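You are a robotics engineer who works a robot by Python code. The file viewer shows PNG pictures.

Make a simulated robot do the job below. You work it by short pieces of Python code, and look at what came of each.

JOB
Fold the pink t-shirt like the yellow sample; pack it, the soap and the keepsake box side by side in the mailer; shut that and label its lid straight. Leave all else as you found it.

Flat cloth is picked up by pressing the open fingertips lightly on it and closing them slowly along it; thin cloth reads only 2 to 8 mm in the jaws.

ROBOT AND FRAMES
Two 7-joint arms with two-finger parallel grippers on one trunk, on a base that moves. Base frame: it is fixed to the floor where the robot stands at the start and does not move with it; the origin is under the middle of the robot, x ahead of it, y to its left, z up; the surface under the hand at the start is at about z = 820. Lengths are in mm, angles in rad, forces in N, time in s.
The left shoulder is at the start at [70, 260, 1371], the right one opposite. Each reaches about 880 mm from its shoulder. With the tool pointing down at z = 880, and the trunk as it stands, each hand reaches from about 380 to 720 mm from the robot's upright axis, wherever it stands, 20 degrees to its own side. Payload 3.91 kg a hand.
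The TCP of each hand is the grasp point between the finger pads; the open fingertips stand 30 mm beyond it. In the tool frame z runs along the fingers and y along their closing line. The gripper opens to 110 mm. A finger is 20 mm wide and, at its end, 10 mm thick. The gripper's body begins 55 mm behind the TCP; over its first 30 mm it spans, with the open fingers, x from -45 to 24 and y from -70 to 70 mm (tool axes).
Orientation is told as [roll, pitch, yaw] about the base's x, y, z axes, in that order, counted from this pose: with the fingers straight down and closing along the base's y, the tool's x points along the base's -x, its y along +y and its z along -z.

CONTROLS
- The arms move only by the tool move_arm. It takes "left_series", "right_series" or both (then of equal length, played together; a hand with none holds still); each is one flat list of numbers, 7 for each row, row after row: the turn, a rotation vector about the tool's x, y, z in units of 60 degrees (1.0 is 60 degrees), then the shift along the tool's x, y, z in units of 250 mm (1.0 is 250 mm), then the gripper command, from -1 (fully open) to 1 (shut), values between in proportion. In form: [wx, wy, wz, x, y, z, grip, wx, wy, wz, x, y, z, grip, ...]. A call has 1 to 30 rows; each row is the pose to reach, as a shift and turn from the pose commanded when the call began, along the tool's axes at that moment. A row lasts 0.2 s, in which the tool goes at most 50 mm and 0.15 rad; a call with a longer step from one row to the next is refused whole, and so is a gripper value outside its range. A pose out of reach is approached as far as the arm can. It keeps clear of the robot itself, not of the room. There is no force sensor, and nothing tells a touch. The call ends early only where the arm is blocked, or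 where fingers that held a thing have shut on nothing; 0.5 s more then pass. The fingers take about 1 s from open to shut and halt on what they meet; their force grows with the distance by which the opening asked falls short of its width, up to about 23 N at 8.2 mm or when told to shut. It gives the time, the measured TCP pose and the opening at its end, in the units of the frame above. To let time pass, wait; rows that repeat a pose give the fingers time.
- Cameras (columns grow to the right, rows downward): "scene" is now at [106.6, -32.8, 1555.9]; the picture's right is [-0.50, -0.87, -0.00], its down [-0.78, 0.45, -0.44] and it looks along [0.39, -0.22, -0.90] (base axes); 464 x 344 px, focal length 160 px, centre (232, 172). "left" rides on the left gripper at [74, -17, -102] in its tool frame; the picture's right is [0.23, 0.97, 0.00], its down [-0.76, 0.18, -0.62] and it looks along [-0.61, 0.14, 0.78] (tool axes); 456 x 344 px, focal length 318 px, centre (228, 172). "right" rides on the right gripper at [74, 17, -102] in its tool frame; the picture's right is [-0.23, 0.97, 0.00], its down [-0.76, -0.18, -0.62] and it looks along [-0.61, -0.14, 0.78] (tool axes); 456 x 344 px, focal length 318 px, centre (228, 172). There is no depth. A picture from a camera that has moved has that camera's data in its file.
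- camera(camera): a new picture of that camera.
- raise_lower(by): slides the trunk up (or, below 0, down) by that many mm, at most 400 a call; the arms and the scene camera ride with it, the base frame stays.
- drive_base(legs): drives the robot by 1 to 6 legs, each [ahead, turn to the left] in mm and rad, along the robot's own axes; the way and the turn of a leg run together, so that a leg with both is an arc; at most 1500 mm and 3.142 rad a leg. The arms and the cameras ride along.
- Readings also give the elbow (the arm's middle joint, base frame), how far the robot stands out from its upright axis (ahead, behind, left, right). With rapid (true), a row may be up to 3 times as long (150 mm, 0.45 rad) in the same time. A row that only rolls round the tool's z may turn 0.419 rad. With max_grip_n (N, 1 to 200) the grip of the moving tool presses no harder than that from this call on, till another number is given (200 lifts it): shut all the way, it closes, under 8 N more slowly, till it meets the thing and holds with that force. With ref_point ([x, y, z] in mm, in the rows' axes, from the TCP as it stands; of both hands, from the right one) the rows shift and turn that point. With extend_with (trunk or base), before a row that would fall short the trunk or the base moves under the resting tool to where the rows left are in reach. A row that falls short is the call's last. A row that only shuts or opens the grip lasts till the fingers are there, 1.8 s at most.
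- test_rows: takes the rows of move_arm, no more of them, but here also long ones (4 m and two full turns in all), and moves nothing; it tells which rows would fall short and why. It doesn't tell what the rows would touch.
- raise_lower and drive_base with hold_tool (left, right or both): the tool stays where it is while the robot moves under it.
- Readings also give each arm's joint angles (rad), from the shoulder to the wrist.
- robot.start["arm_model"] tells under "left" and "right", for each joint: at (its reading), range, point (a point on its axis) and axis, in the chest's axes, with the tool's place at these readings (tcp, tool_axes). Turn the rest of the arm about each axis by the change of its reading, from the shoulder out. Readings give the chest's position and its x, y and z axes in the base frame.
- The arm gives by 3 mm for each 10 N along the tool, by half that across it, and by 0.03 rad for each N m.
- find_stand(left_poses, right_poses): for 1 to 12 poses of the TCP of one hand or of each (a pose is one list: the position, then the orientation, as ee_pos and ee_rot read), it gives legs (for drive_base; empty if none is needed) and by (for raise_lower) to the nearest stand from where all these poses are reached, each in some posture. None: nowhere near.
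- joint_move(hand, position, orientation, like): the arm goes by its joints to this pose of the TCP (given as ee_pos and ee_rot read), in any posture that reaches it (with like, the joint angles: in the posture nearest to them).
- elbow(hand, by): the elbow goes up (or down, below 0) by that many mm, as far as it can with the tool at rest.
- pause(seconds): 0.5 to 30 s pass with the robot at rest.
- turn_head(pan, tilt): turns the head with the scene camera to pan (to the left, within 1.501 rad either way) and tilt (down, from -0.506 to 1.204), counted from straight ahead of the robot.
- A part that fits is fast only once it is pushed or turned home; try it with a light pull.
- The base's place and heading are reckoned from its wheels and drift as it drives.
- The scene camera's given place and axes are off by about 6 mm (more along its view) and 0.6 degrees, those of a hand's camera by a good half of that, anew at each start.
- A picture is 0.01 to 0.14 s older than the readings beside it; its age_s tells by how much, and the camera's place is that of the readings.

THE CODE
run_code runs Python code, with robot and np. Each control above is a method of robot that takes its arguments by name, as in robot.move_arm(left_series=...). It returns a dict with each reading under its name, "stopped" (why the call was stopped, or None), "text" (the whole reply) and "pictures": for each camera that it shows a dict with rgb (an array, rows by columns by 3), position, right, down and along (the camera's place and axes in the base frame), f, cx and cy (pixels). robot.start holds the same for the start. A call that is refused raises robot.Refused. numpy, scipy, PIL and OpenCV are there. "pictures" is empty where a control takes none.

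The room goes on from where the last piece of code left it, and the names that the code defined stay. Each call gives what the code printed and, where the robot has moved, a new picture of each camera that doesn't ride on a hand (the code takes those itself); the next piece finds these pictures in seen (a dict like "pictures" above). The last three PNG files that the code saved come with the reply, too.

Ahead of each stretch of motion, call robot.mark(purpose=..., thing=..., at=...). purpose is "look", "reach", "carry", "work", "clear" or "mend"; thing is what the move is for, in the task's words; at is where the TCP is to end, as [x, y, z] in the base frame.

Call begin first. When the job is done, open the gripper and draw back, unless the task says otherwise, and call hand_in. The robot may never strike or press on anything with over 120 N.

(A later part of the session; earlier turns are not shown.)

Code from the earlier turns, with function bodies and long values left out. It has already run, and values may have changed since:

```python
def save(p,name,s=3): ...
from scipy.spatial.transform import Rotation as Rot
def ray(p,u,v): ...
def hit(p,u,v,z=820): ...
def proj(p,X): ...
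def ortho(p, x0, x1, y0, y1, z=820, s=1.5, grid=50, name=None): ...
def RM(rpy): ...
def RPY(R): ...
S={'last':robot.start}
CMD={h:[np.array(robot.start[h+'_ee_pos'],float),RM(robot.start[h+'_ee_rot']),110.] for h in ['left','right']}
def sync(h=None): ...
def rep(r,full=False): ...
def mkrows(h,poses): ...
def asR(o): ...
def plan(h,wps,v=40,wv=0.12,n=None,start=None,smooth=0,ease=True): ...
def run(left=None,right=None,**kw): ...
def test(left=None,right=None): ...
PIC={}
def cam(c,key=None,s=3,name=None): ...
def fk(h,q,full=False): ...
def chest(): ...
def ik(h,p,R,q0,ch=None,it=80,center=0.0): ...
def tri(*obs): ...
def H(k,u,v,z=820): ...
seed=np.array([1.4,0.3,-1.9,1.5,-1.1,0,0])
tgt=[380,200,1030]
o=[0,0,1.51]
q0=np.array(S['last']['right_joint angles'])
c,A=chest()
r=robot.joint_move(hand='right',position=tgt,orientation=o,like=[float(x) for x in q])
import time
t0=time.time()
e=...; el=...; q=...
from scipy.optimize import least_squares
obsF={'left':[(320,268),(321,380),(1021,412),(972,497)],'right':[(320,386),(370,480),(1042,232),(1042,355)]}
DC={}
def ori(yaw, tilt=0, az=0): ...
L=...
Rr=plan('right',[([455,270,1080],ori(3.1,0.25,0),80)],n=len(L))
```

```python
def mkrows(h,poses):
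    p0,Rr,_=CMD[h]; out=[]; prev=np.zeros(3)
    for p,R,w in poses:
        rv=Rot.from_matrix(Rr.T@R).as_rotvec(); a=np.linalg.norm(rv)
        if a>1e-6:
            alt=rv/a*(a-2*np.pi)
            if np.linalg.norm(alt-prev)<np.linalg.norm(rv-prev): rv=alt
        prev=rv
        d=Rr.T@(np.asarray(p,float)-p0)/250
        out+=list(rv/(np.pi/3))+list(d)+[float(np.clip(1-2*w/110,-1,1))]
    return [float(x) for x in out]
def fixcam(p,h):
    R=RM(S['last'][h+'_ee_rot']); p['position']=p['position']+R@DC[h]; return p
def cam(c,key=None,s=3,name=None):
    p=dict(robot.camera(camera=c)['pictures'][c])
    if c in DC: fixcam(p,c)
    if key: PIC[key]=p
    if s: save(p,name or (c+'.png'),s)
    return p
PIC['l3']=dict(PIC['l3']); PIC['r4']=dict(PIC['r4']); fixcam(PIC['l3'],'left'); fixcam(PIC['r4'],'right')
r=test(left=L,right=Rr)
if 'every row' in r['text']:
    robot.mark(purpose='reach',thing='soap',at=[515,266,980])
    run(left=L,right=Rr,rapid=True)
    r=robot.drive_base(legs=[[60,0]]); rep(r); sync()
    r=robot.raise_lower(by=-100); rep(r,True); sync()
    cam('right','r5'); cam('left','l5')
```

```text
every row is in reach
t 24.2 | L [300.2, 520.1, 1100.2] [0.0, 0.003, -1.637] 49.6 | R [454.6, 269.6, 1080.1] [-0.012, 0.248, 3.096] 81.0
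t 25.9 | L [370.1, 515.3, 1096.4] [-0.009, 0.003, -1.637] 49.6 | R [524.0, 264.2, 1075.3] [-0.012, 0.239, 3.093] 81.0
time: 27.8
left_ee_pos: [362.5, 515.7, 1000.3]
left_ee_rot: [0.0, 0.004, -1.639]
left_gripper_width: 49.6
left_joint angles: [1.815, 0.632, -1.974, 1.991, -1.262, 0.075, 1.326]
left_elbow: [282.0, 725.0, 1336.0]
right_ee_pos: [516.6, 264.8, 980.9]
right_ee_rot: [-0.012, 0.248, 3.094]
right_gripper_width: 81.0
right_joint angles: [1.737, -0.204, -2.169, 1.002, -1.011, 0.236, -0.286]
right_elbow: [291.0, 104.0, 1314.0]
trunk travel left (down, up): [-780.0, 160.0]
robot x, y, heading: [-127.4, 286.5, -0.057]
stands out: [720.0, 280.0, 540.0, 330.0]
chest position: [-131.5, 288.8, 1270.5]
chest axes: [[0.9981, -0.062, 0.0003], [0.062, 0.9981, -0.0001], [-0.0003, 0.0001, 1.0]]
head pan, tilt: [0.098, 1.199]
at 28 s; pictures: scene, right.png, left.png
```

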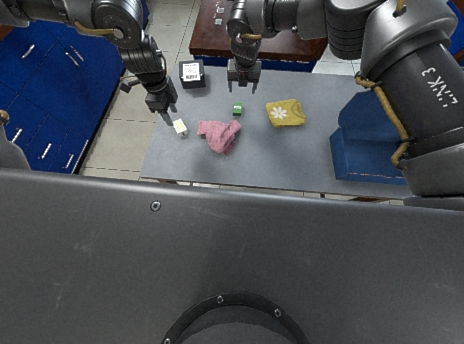

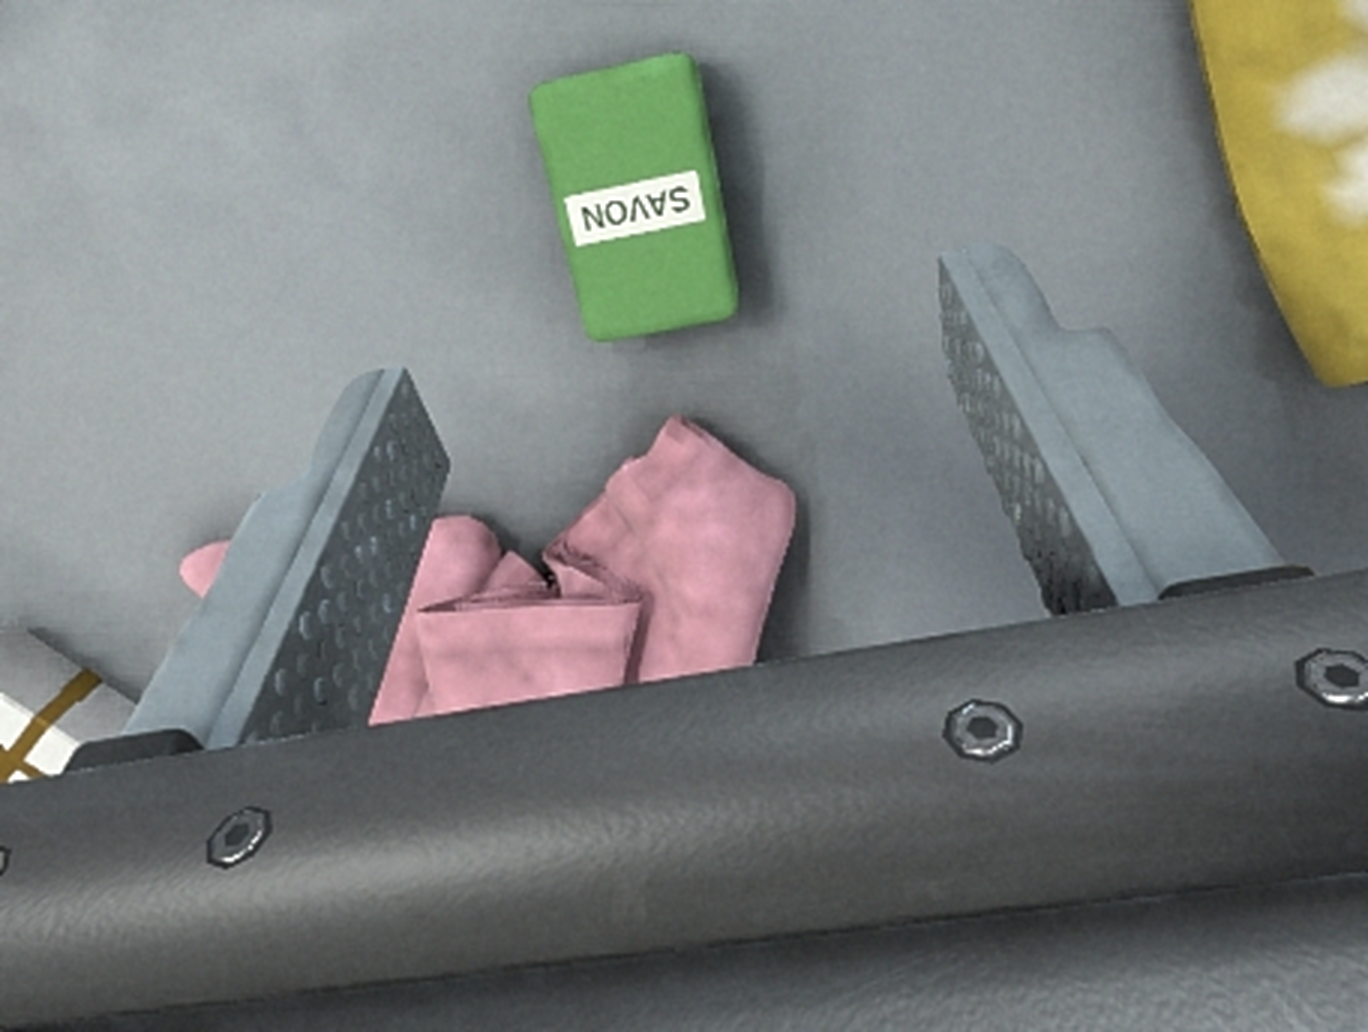

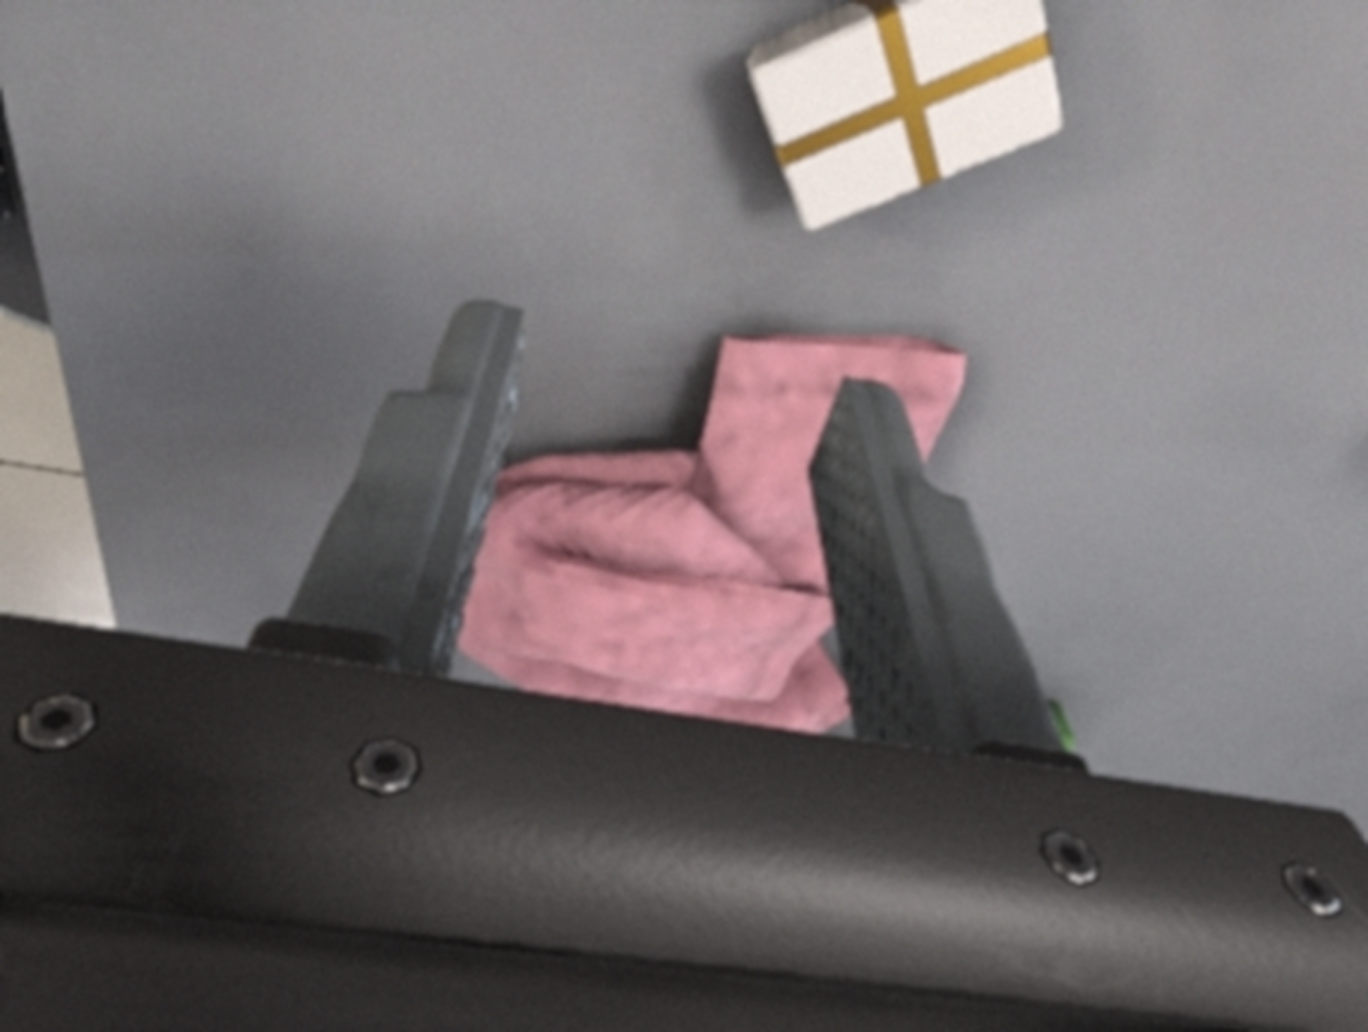

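```python
print('soap top',[H('r5',u,v,846) for u,v in [(530,88),(692,52),(738,315),(590,345)]])
print('cuffA top',tri(('l5',965,353),('l3',812,709)),'low',tri(('l5',726,337),('l3',850,583)))
print('B1',tri(('r4',1016,333),('l3',518,310)),'B2',tri(('r4',789,302),('l3',414,470)))
print('gift',tri(('l5',910,100),('l3',1026,697)),[H('l5',u,v,855) for u,v in [(748,65),(808,232),(1062,128)]])
print('hem pts',tri(('r5',640,602),('r4',640,436)),tri(('r5',418,610),('r4',645,598)), tri(('r5',677,418),('r4',497,405)))
ortho(PIC['l5'],270,540,230,600,z=823,s=3,grid=25,name='o.png');
ortho(PIC['r5'],350,620,100,500,z=823,s=3,grid=25,name='o2.png');
```

```text
soap top [array([571.7, 296.2, 846. ]), array([569. , 256.5, 846. ]), array([506.2, 260.9, 846. ]), array([508.1, 301.1, 846. ])]
cuffA top (array([466.3, 460.5, 825.7]), [1.3, 1.3]) low (array([387.5, 455.1, 827.5]), [0.5, 0.5])
B1 (array([291.5, 315.4, 824.7]), [0.4, 0.4]) B2 (array([365.3, 281.6, 822.3]), [0.4, 0.4])
gift (array([419. , 537.6, 847.5]), [1.4, 1.4]) [array([375. , 541.6, 855. ]), array([399.2, 503.7, 855. ]), array([455.3, 540. , 855. ])]
hem pts (array([427.8, 310.1, 841.4]), [1.5, 1.5]) (array([446.6, 372.8, 855.4]), [0.1, 0.1]) (array([477.3, 287.2, 829.8]), [0.7, 0.7])
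at 28 s; pictures: o.png, o2.png
```

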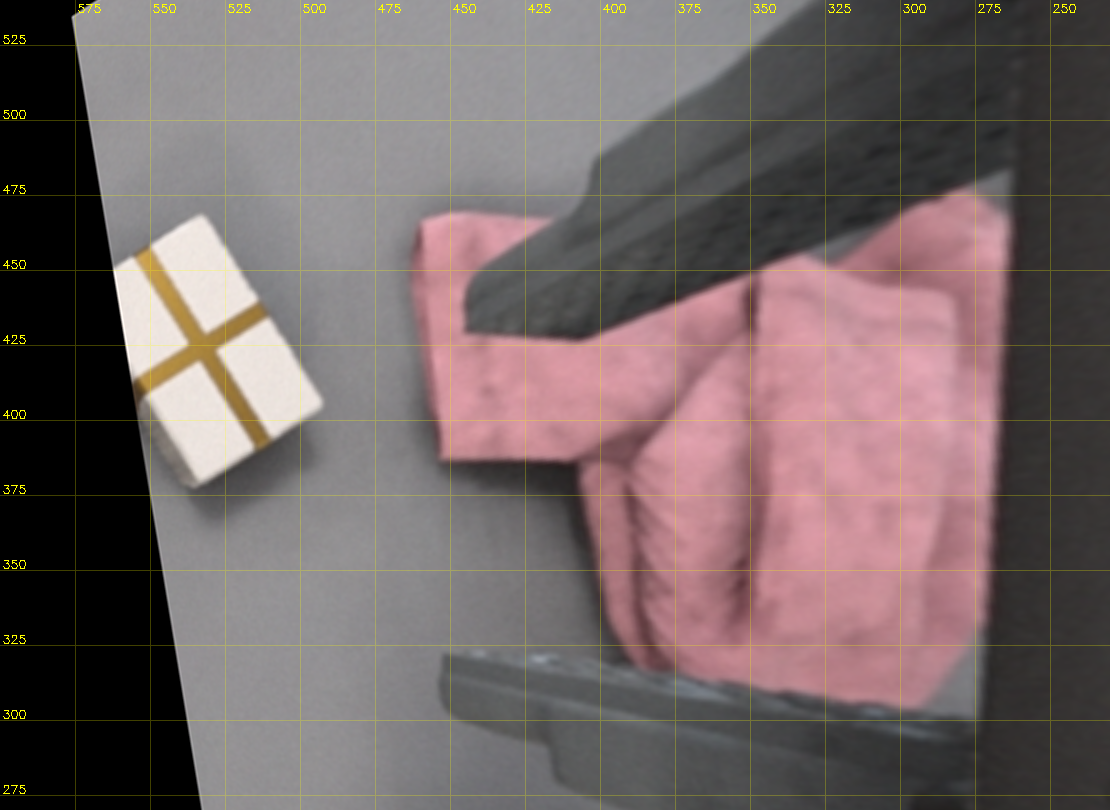

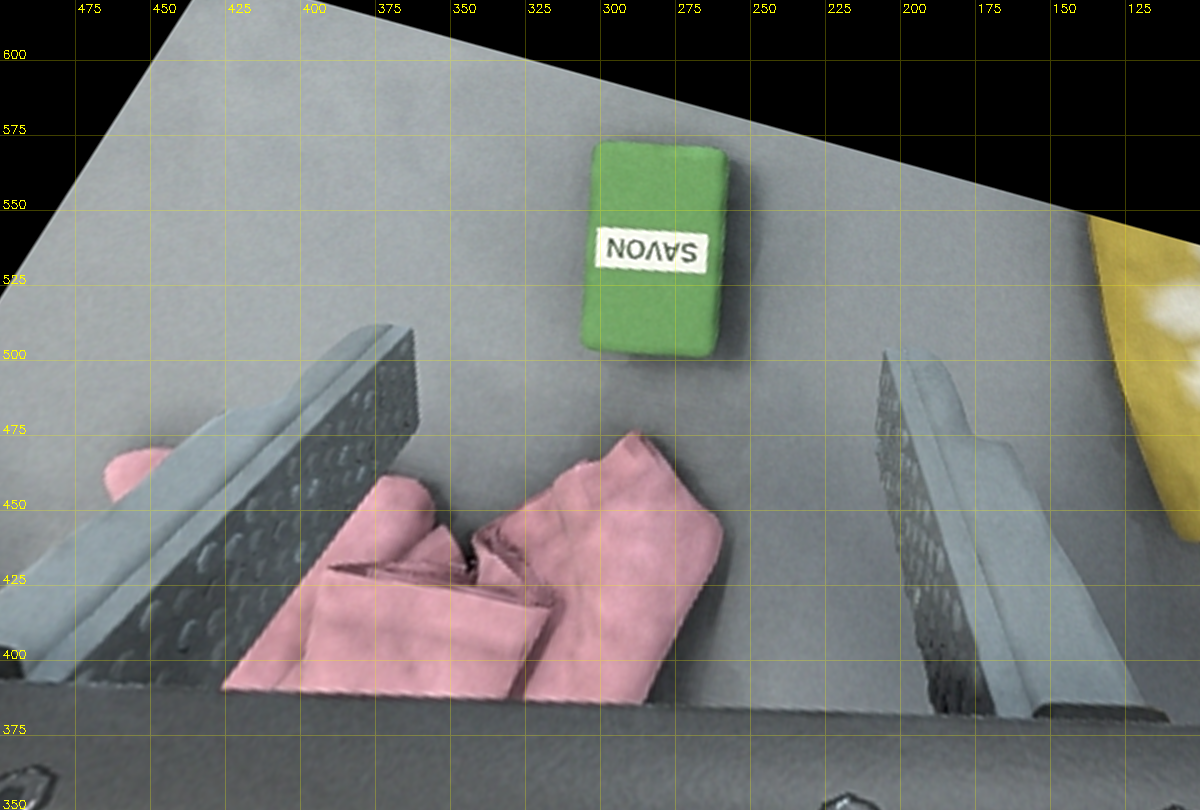

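```python
def hold(h,w,n=1,start=None):
    st=start or CMD[h]
    return [(np.array(st[0]),st[1],st[2]+(w-st[2])*(i+1)/n) for i in range(n)]
o=ori(3.08,0.22,-0.06)
Rr=plan('right',[([532,278.5,895],o,66),([534.5,278.5,857],o,64)],v=30,smooth=0.6)
r=test(right=Rr)
robot.mark(purpose='reach',thing='soap',at=[534,278,857])
run(right=Rr)
run(right=hold('right',0),max_grip_n=15)
```

```text
right hand would fall short: row 6 (row 6: joint 2, 3 at its end (1 is at the shoulder); short by 7.0 mm and 0.0 rad; another posture of the arm reaches the last pose; with extend_with the robot looks for a place from which the rows are in reach)
t 29.7 | L [363.0, 515.9, 999.6] [0.0, 0.004, -1.639] 49.6 | R [532.5, 277.3, 862.5] [-0.002, 0.222, 3.08] 63.0
t 31.1 | L [363.0, 515.8, 999.6] [0.0, 0.004, -1.639] 49.6 | R [532.6, 277.5, 862.4] [-0.002, 0.222, 3.08] 41.5
at 31 s; pictures: scene
```

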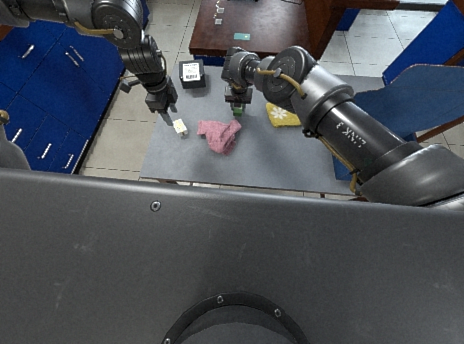

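```python
print(S['last']['right_joint angles'],S['last']['right_elbow'],S['last']['chest position'])
sync('right'); o=CMD['right'][1]
def ok(left=None,right=None):
    return 'every row' in test(left=left,right=right)['text']
Rr=plan('right',[([520,265,920],o,None),([400,60,915],o,None),([375,20,885],o,None),([375,20,862.5],o,None)],v=40,smooth=0.7)
if ok(right=Rr):
    robot.mark(purpose='carry',thing='soap',at=[375,20,862])
    run(right=Rr); print(S['last']['right_joint angles'],S['last']['right_elbow'])
    cam('right')
```

```text
[1.449, -0.414, -2.559, 0.522, -0.791, 0.482, -0.272] [266.0, 171.0, 1203.0] [-130.9, 288.8, 1270.1]
every row is in reach
t 34.3 | L [362.8, 515.7, 999.7] [0.0, 0.004, -1.639] 49.6 | R [376.0, 19.9, 862.4] [0.0, 0.22, 3.08] 41.5
[1.581, 0.517, -2.164, 1.805, -0.918, -0.328, -0.34] [253.0, -161.0, 1254.0]
at 34 s; pictures: scene, right.png
```

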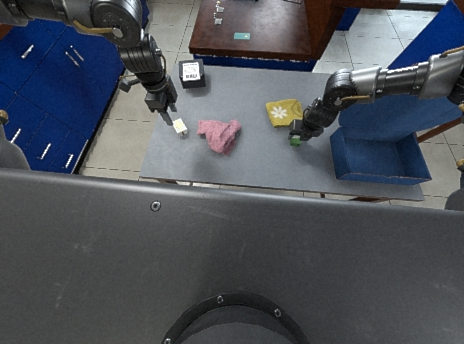

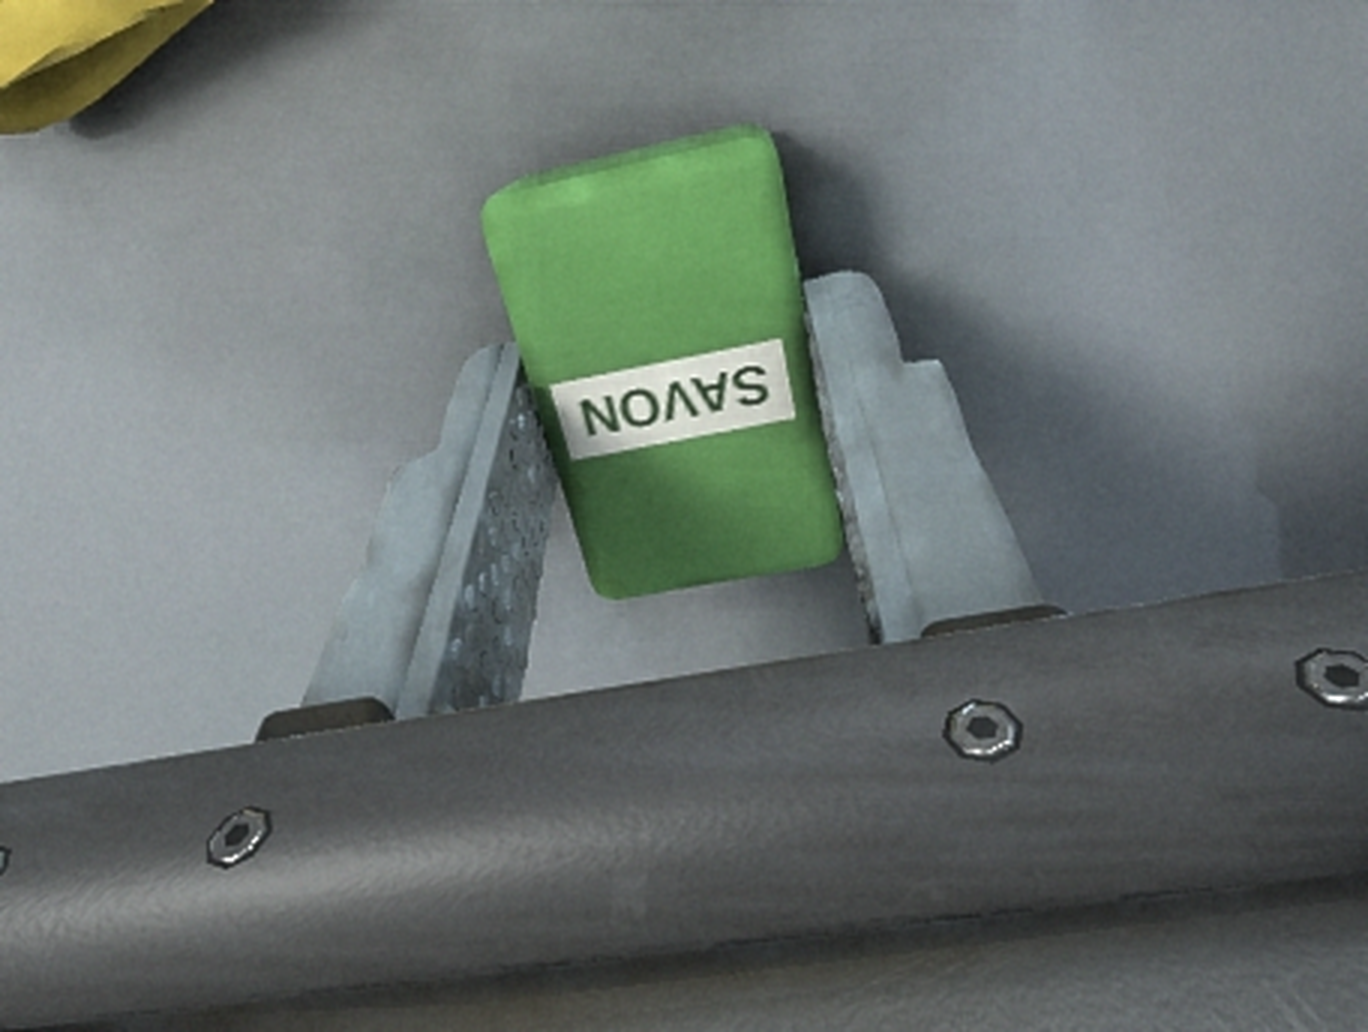

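```python
robot.mark(purpose='clear',thing='soap',at=[375,20,915])
run(right=hold('right',62))
Rr=plan('right',[([372,25,915],None,62),([345,200,935],ori(1.8,0.05,0),50),([346,290,915],ori(1.14),42)],v=40,wv=0.2,smooth=0.7)
L=plan('left',[([440,500,960],ori(-1.63),42)],n=len(Rr))
if ok(left=L,right=Rr):
    robot.mark(purpose='reach',thing='pink t-shirt',at=[346,290,915])
    run(left=L,right=Rr,rapid=True)
    cam('right','r6'); cam('left','l6')
    ortho(PIC['r6'],270,420,240,400,z=823,s=6,grid=10,name='o.png');
```

```text
t 35.1 | L [363.0, 515.6, 999.7] [0.0, 0.004, -1.639] 49.6 | R [376.3, 19.8, 862.2] [-0.002, 0.22, 3.08] 62.4
every row is in reach
t 38.2 | L [440.3, 499.5, 959.2] [-0.004, 0.004, -1.63] 43.6 | R [347.5, 289.9, 915.3] [0.002, 0.0, 1.138] 42.9
at 38 s; pictures: scene, right.png, left.png, o.png
```

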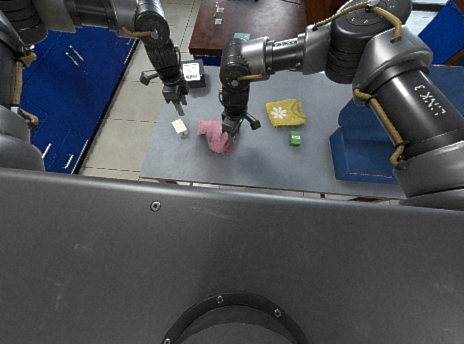

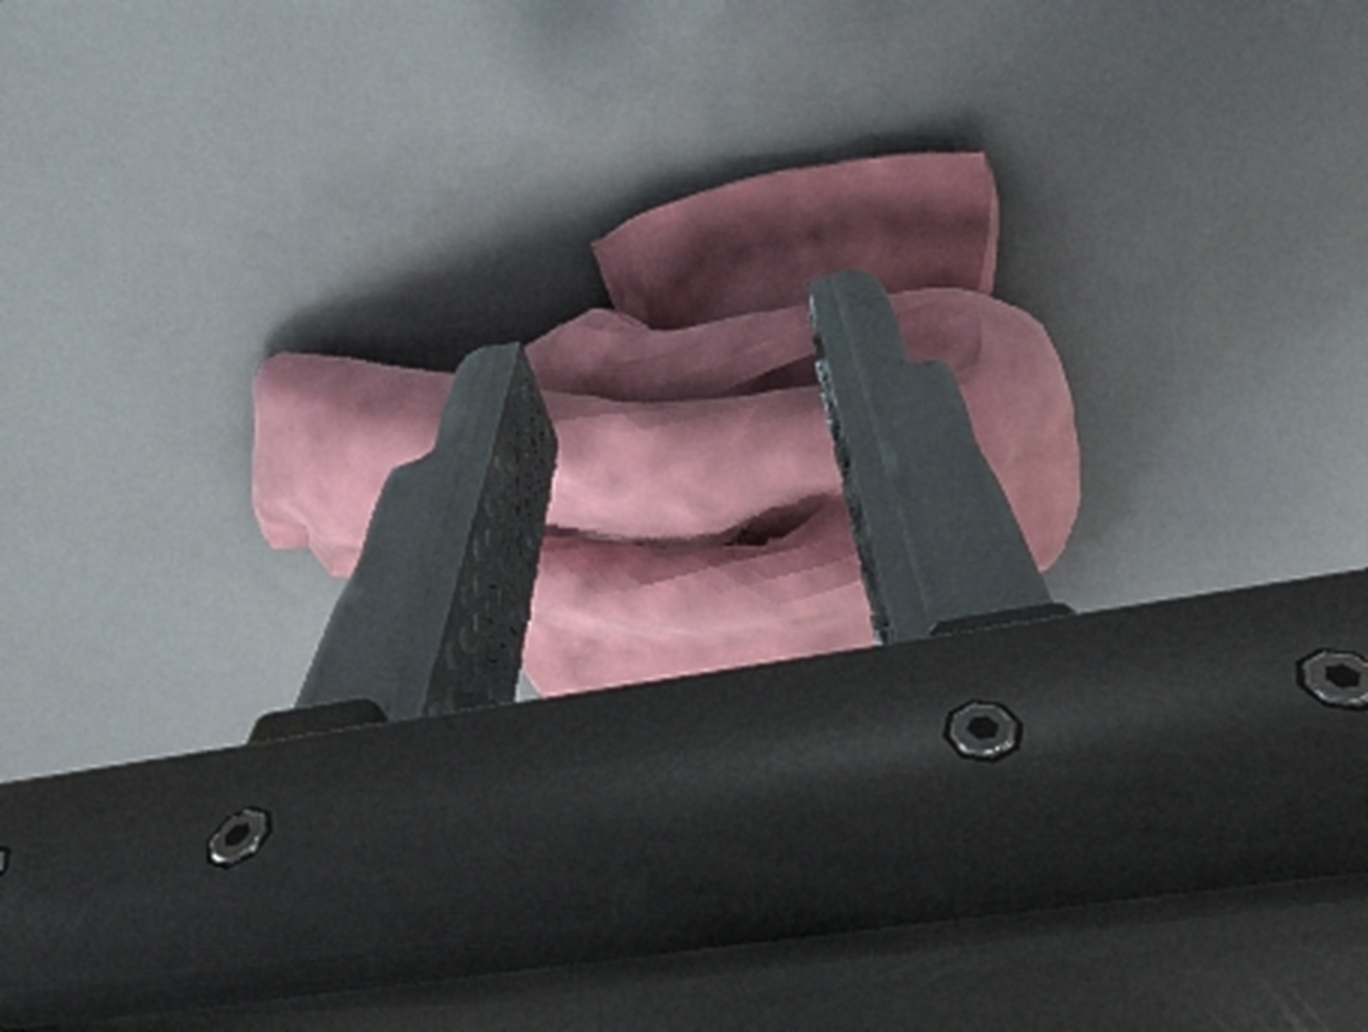

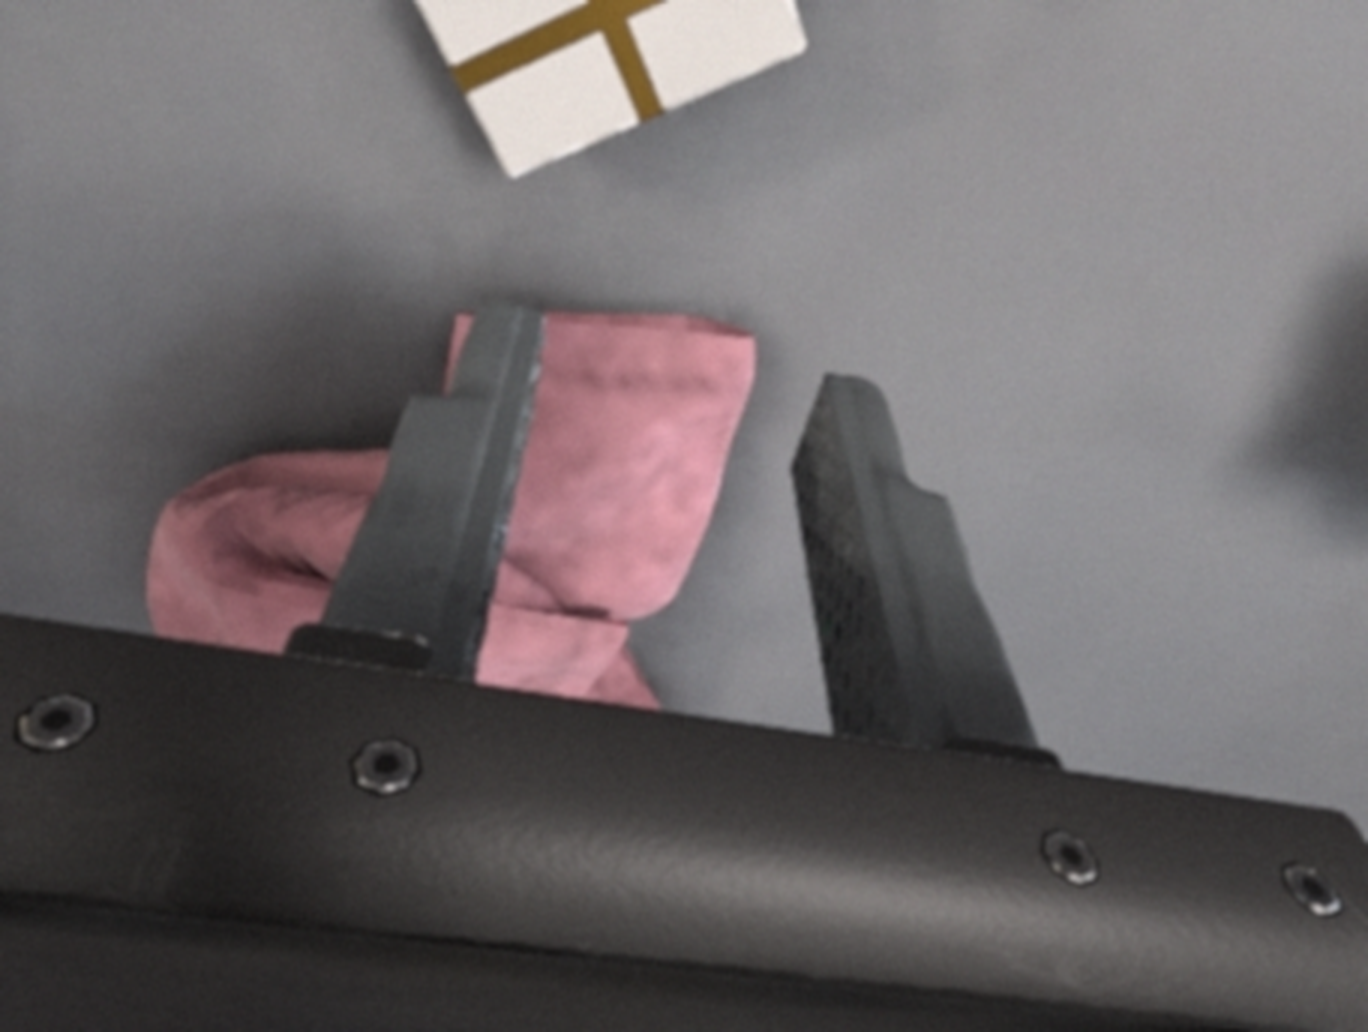

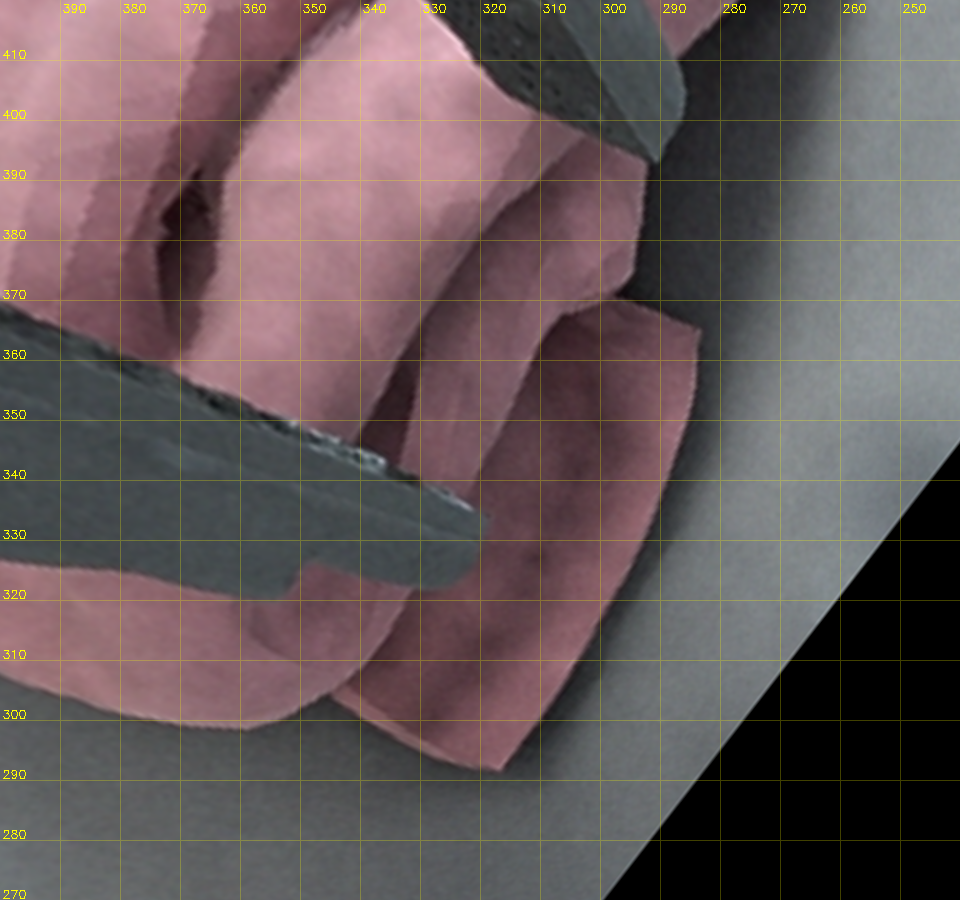

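```python
Rr=plan('right',[([344.5,294,870],ori(1.14),42),([345.2,295.5,849],None,42)],v=18)
if ok(right=Rr):
    robot.mark(purpose='reach',thing='pink t-shirt',at=[345,295,849])
    run(right=Rr,max_grip_n=200)
    cam('right','r7')
```

```text
every row is in reach
t 39.7 | L [439.6, 499.6, 959.5] [-0.002, 0.003, -1.628] 43.6 | R [345.6, 295.5, 852.1] [0.007, 0.0, 1.141] 40.1
at 40 s; pictures: scene, right.png
```

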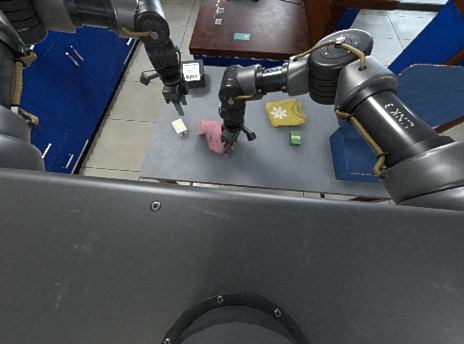

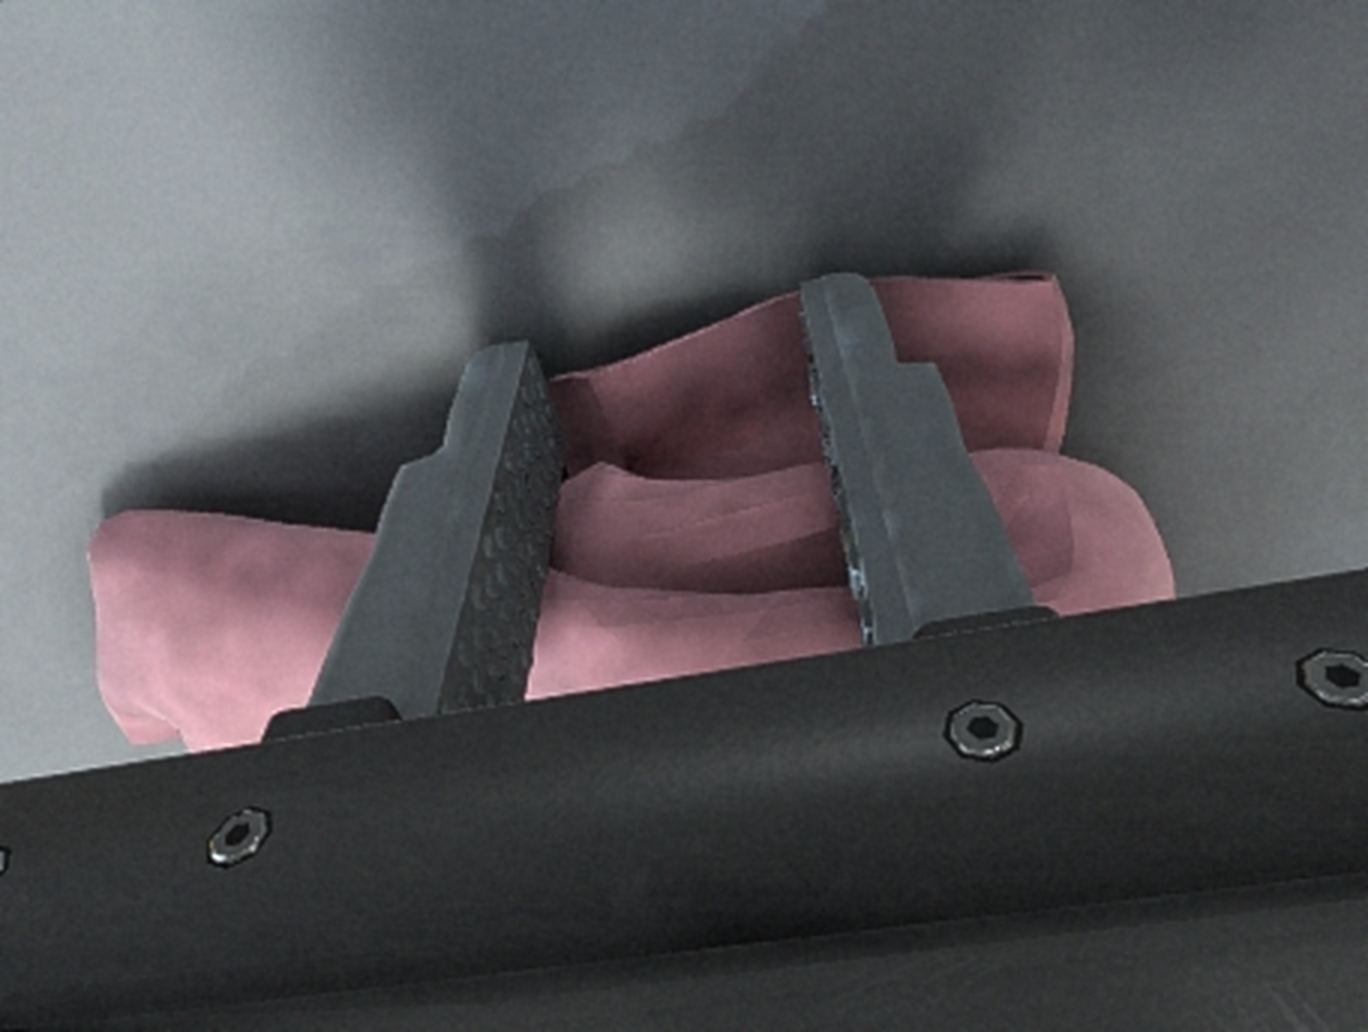

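```python
robot.mark(purpose='work',thing='pink t-shirt',at=[345,295,850])
Rr=plan('right',[([345.2,295.5,850.5],None,0)],n=7,ease=False)
run(right=Rr+[Rr[-1]])
cam('right','r8');
```

```text
t 43.1 | L [439.7, 499.9, 959.6] [-0.002, 0.003, -1.628] 43.6 | R [346.0, 295.9, 852.4] [0.005, -0.005, 1.141] 3.9
at 43 s; pictures: scene, right.png
```

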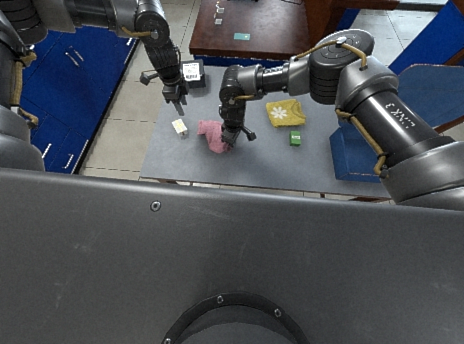

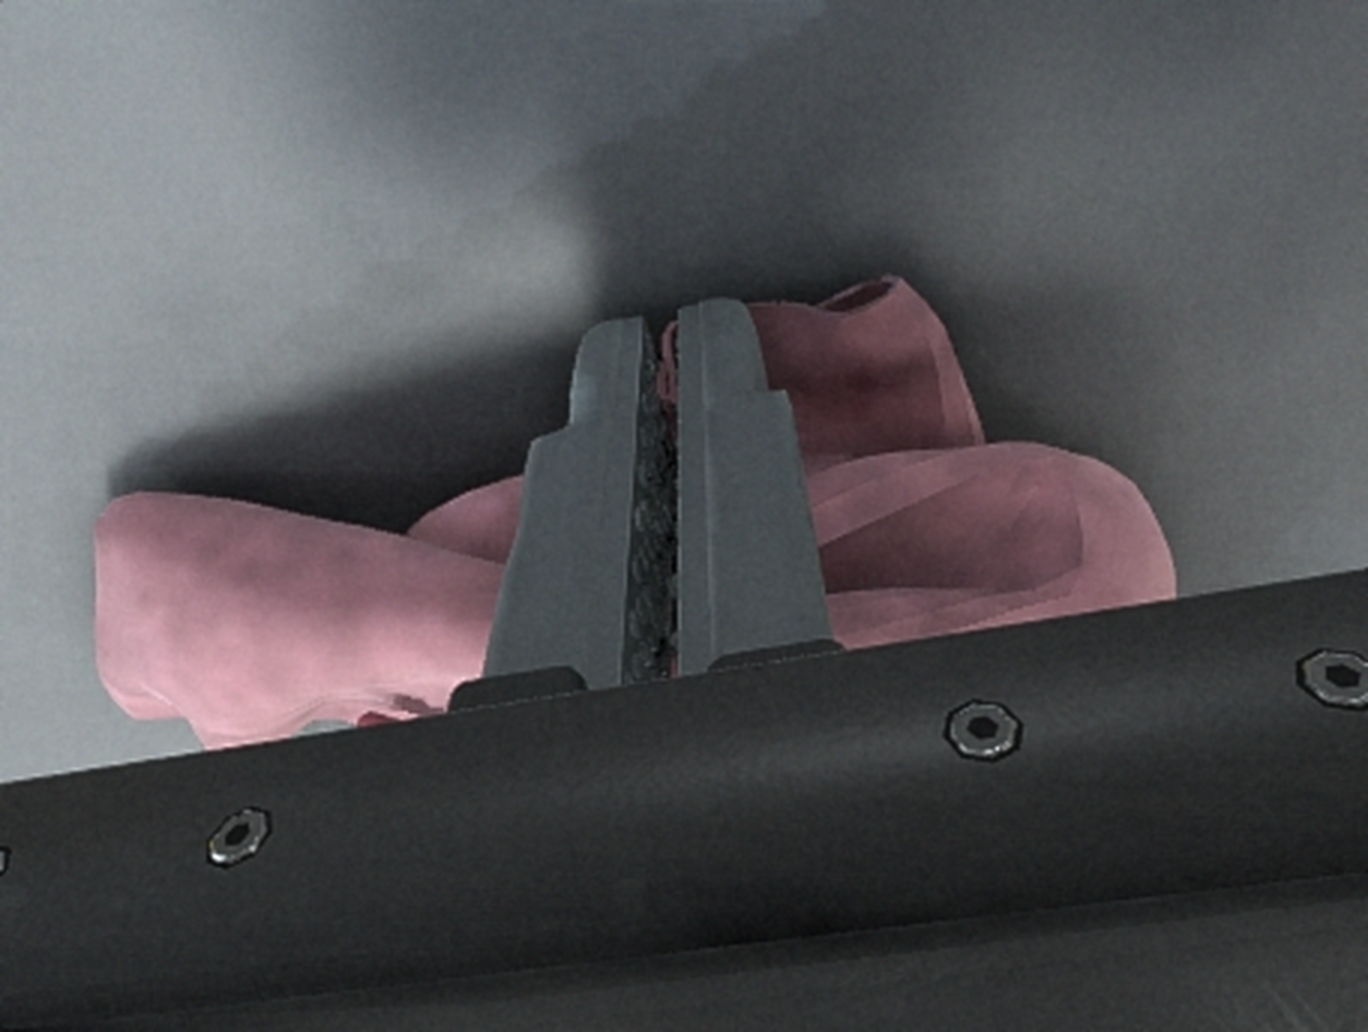

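```python
p=cam('left','l7',s=0)
ortho(p,360,500,360,500,z=824,s=5,grid=10,name='o.png');
L=plan('left',[([444,452,885],ori(-1.6),42),([444,446,849.5],None,42)],v=28,smooth=0.4)
if ok(left=L):
    robot.mark(purpose='reach',thing='pink t-shirt',at=[444,446,850])
    run(left=L); cam('left','l8')
```

```text
every row is in reach
t 45.0 | L [443.0, 446.1, 854.3] [-0.005, -0.005, -1.597] 41.1 | R [345.5, 295.5, 852.5] [0.002, -0.005, 1.141] 3.8
at 45 s; pictures: scene, o.png, left.png
```

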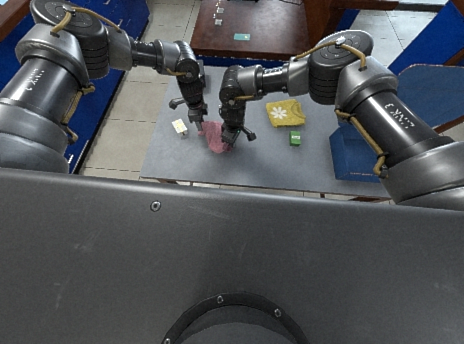

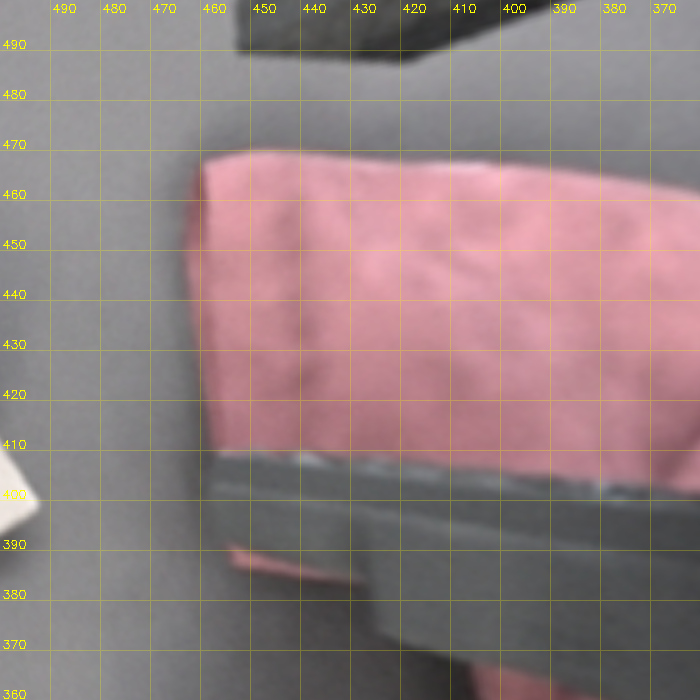

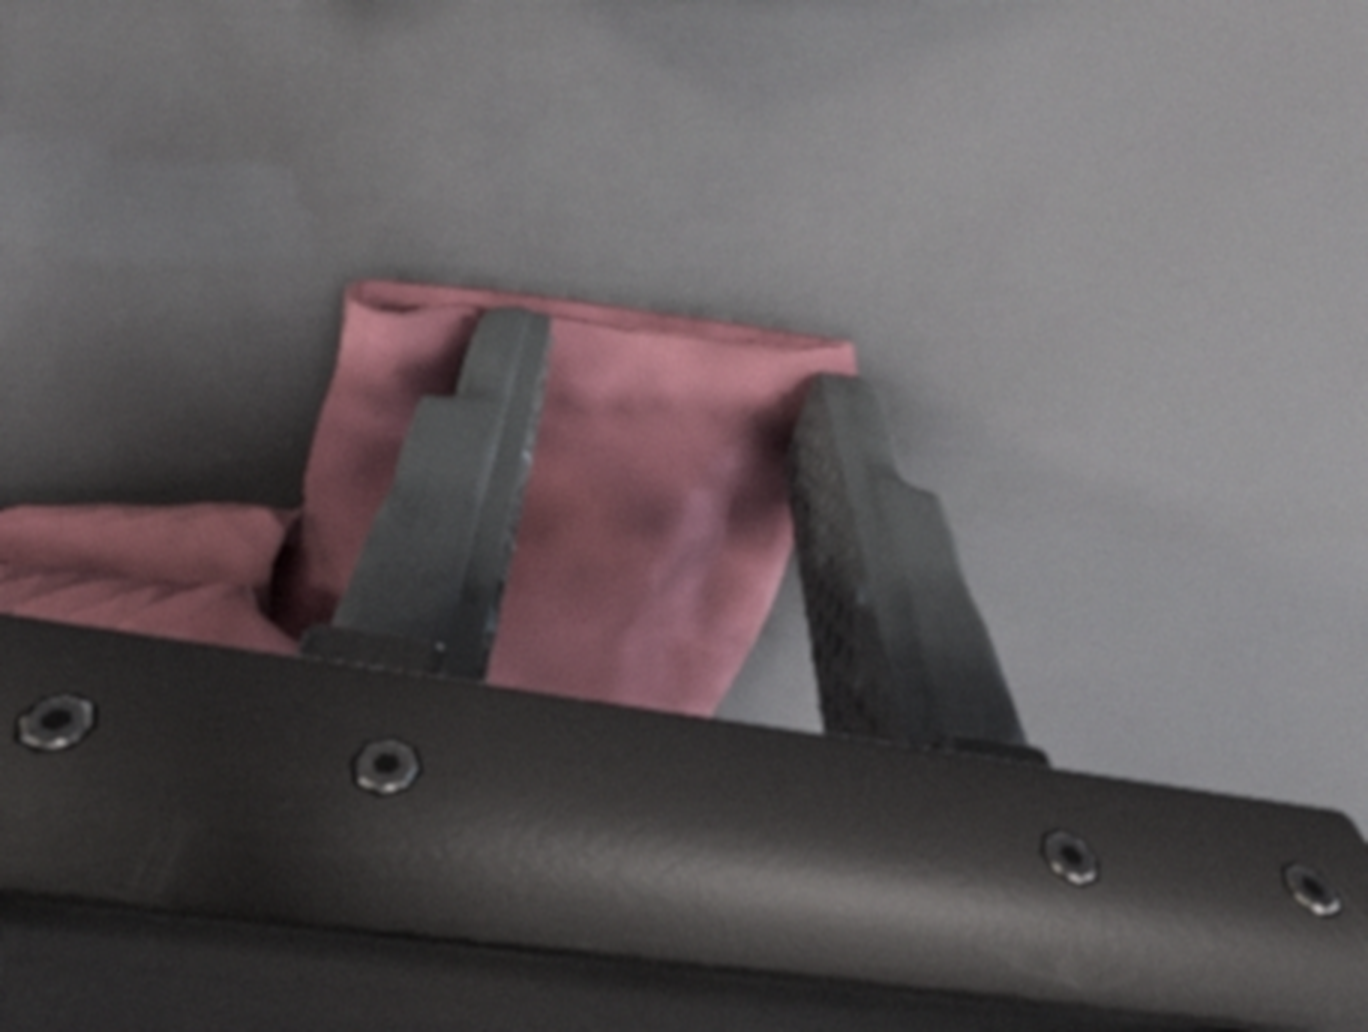

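```python
robot.mark(purpose='work',thing='pink t-shirt',at=[444,446,852])
L=plan('left',[([444,446,852],None,0)],n=6,ease=False)
run(left=L+[L[-1]])
if S['last']['left_gripper_width']>1.5:
    L=plan('left',[([445,448,900],None,0),([450,440,1180],ori(-1.63),0)],v=28,smooth=1)
    Rr=plan('right',[([350,255,890],None,0),([400,210,1000],ori(1.35),0),([435,185,1180],ori(1.51),0)],n=len(L),smooth=1)
    if ok(left=L,right=Rr):
        robot.mark(purpose='work',thing='pink t-shirt',at=[450,440,1180])
        run(left=L,right=Rr); cam('left','l9'); cam('right','r9'); cam('scene','s9')
```

```text
t 52.6 | L [443.2, 445.0, 854.7] [-0.005, -0.005, -1.595] 6.6 | R [345.6, 295.5, 852.5] [0.004, -0.005, 1.141] 3.8
every row is in reach
t 55.9 | L [451.1, 440.7, 1179.6] [-0.002, 0.0, -1.63] 3.7 | R [436.5, 184.8, 1180.0] [0.003, 0.004, 1.508] 3.7
at 57 s; pictures: scene, left.png, right.png, scene.png
```

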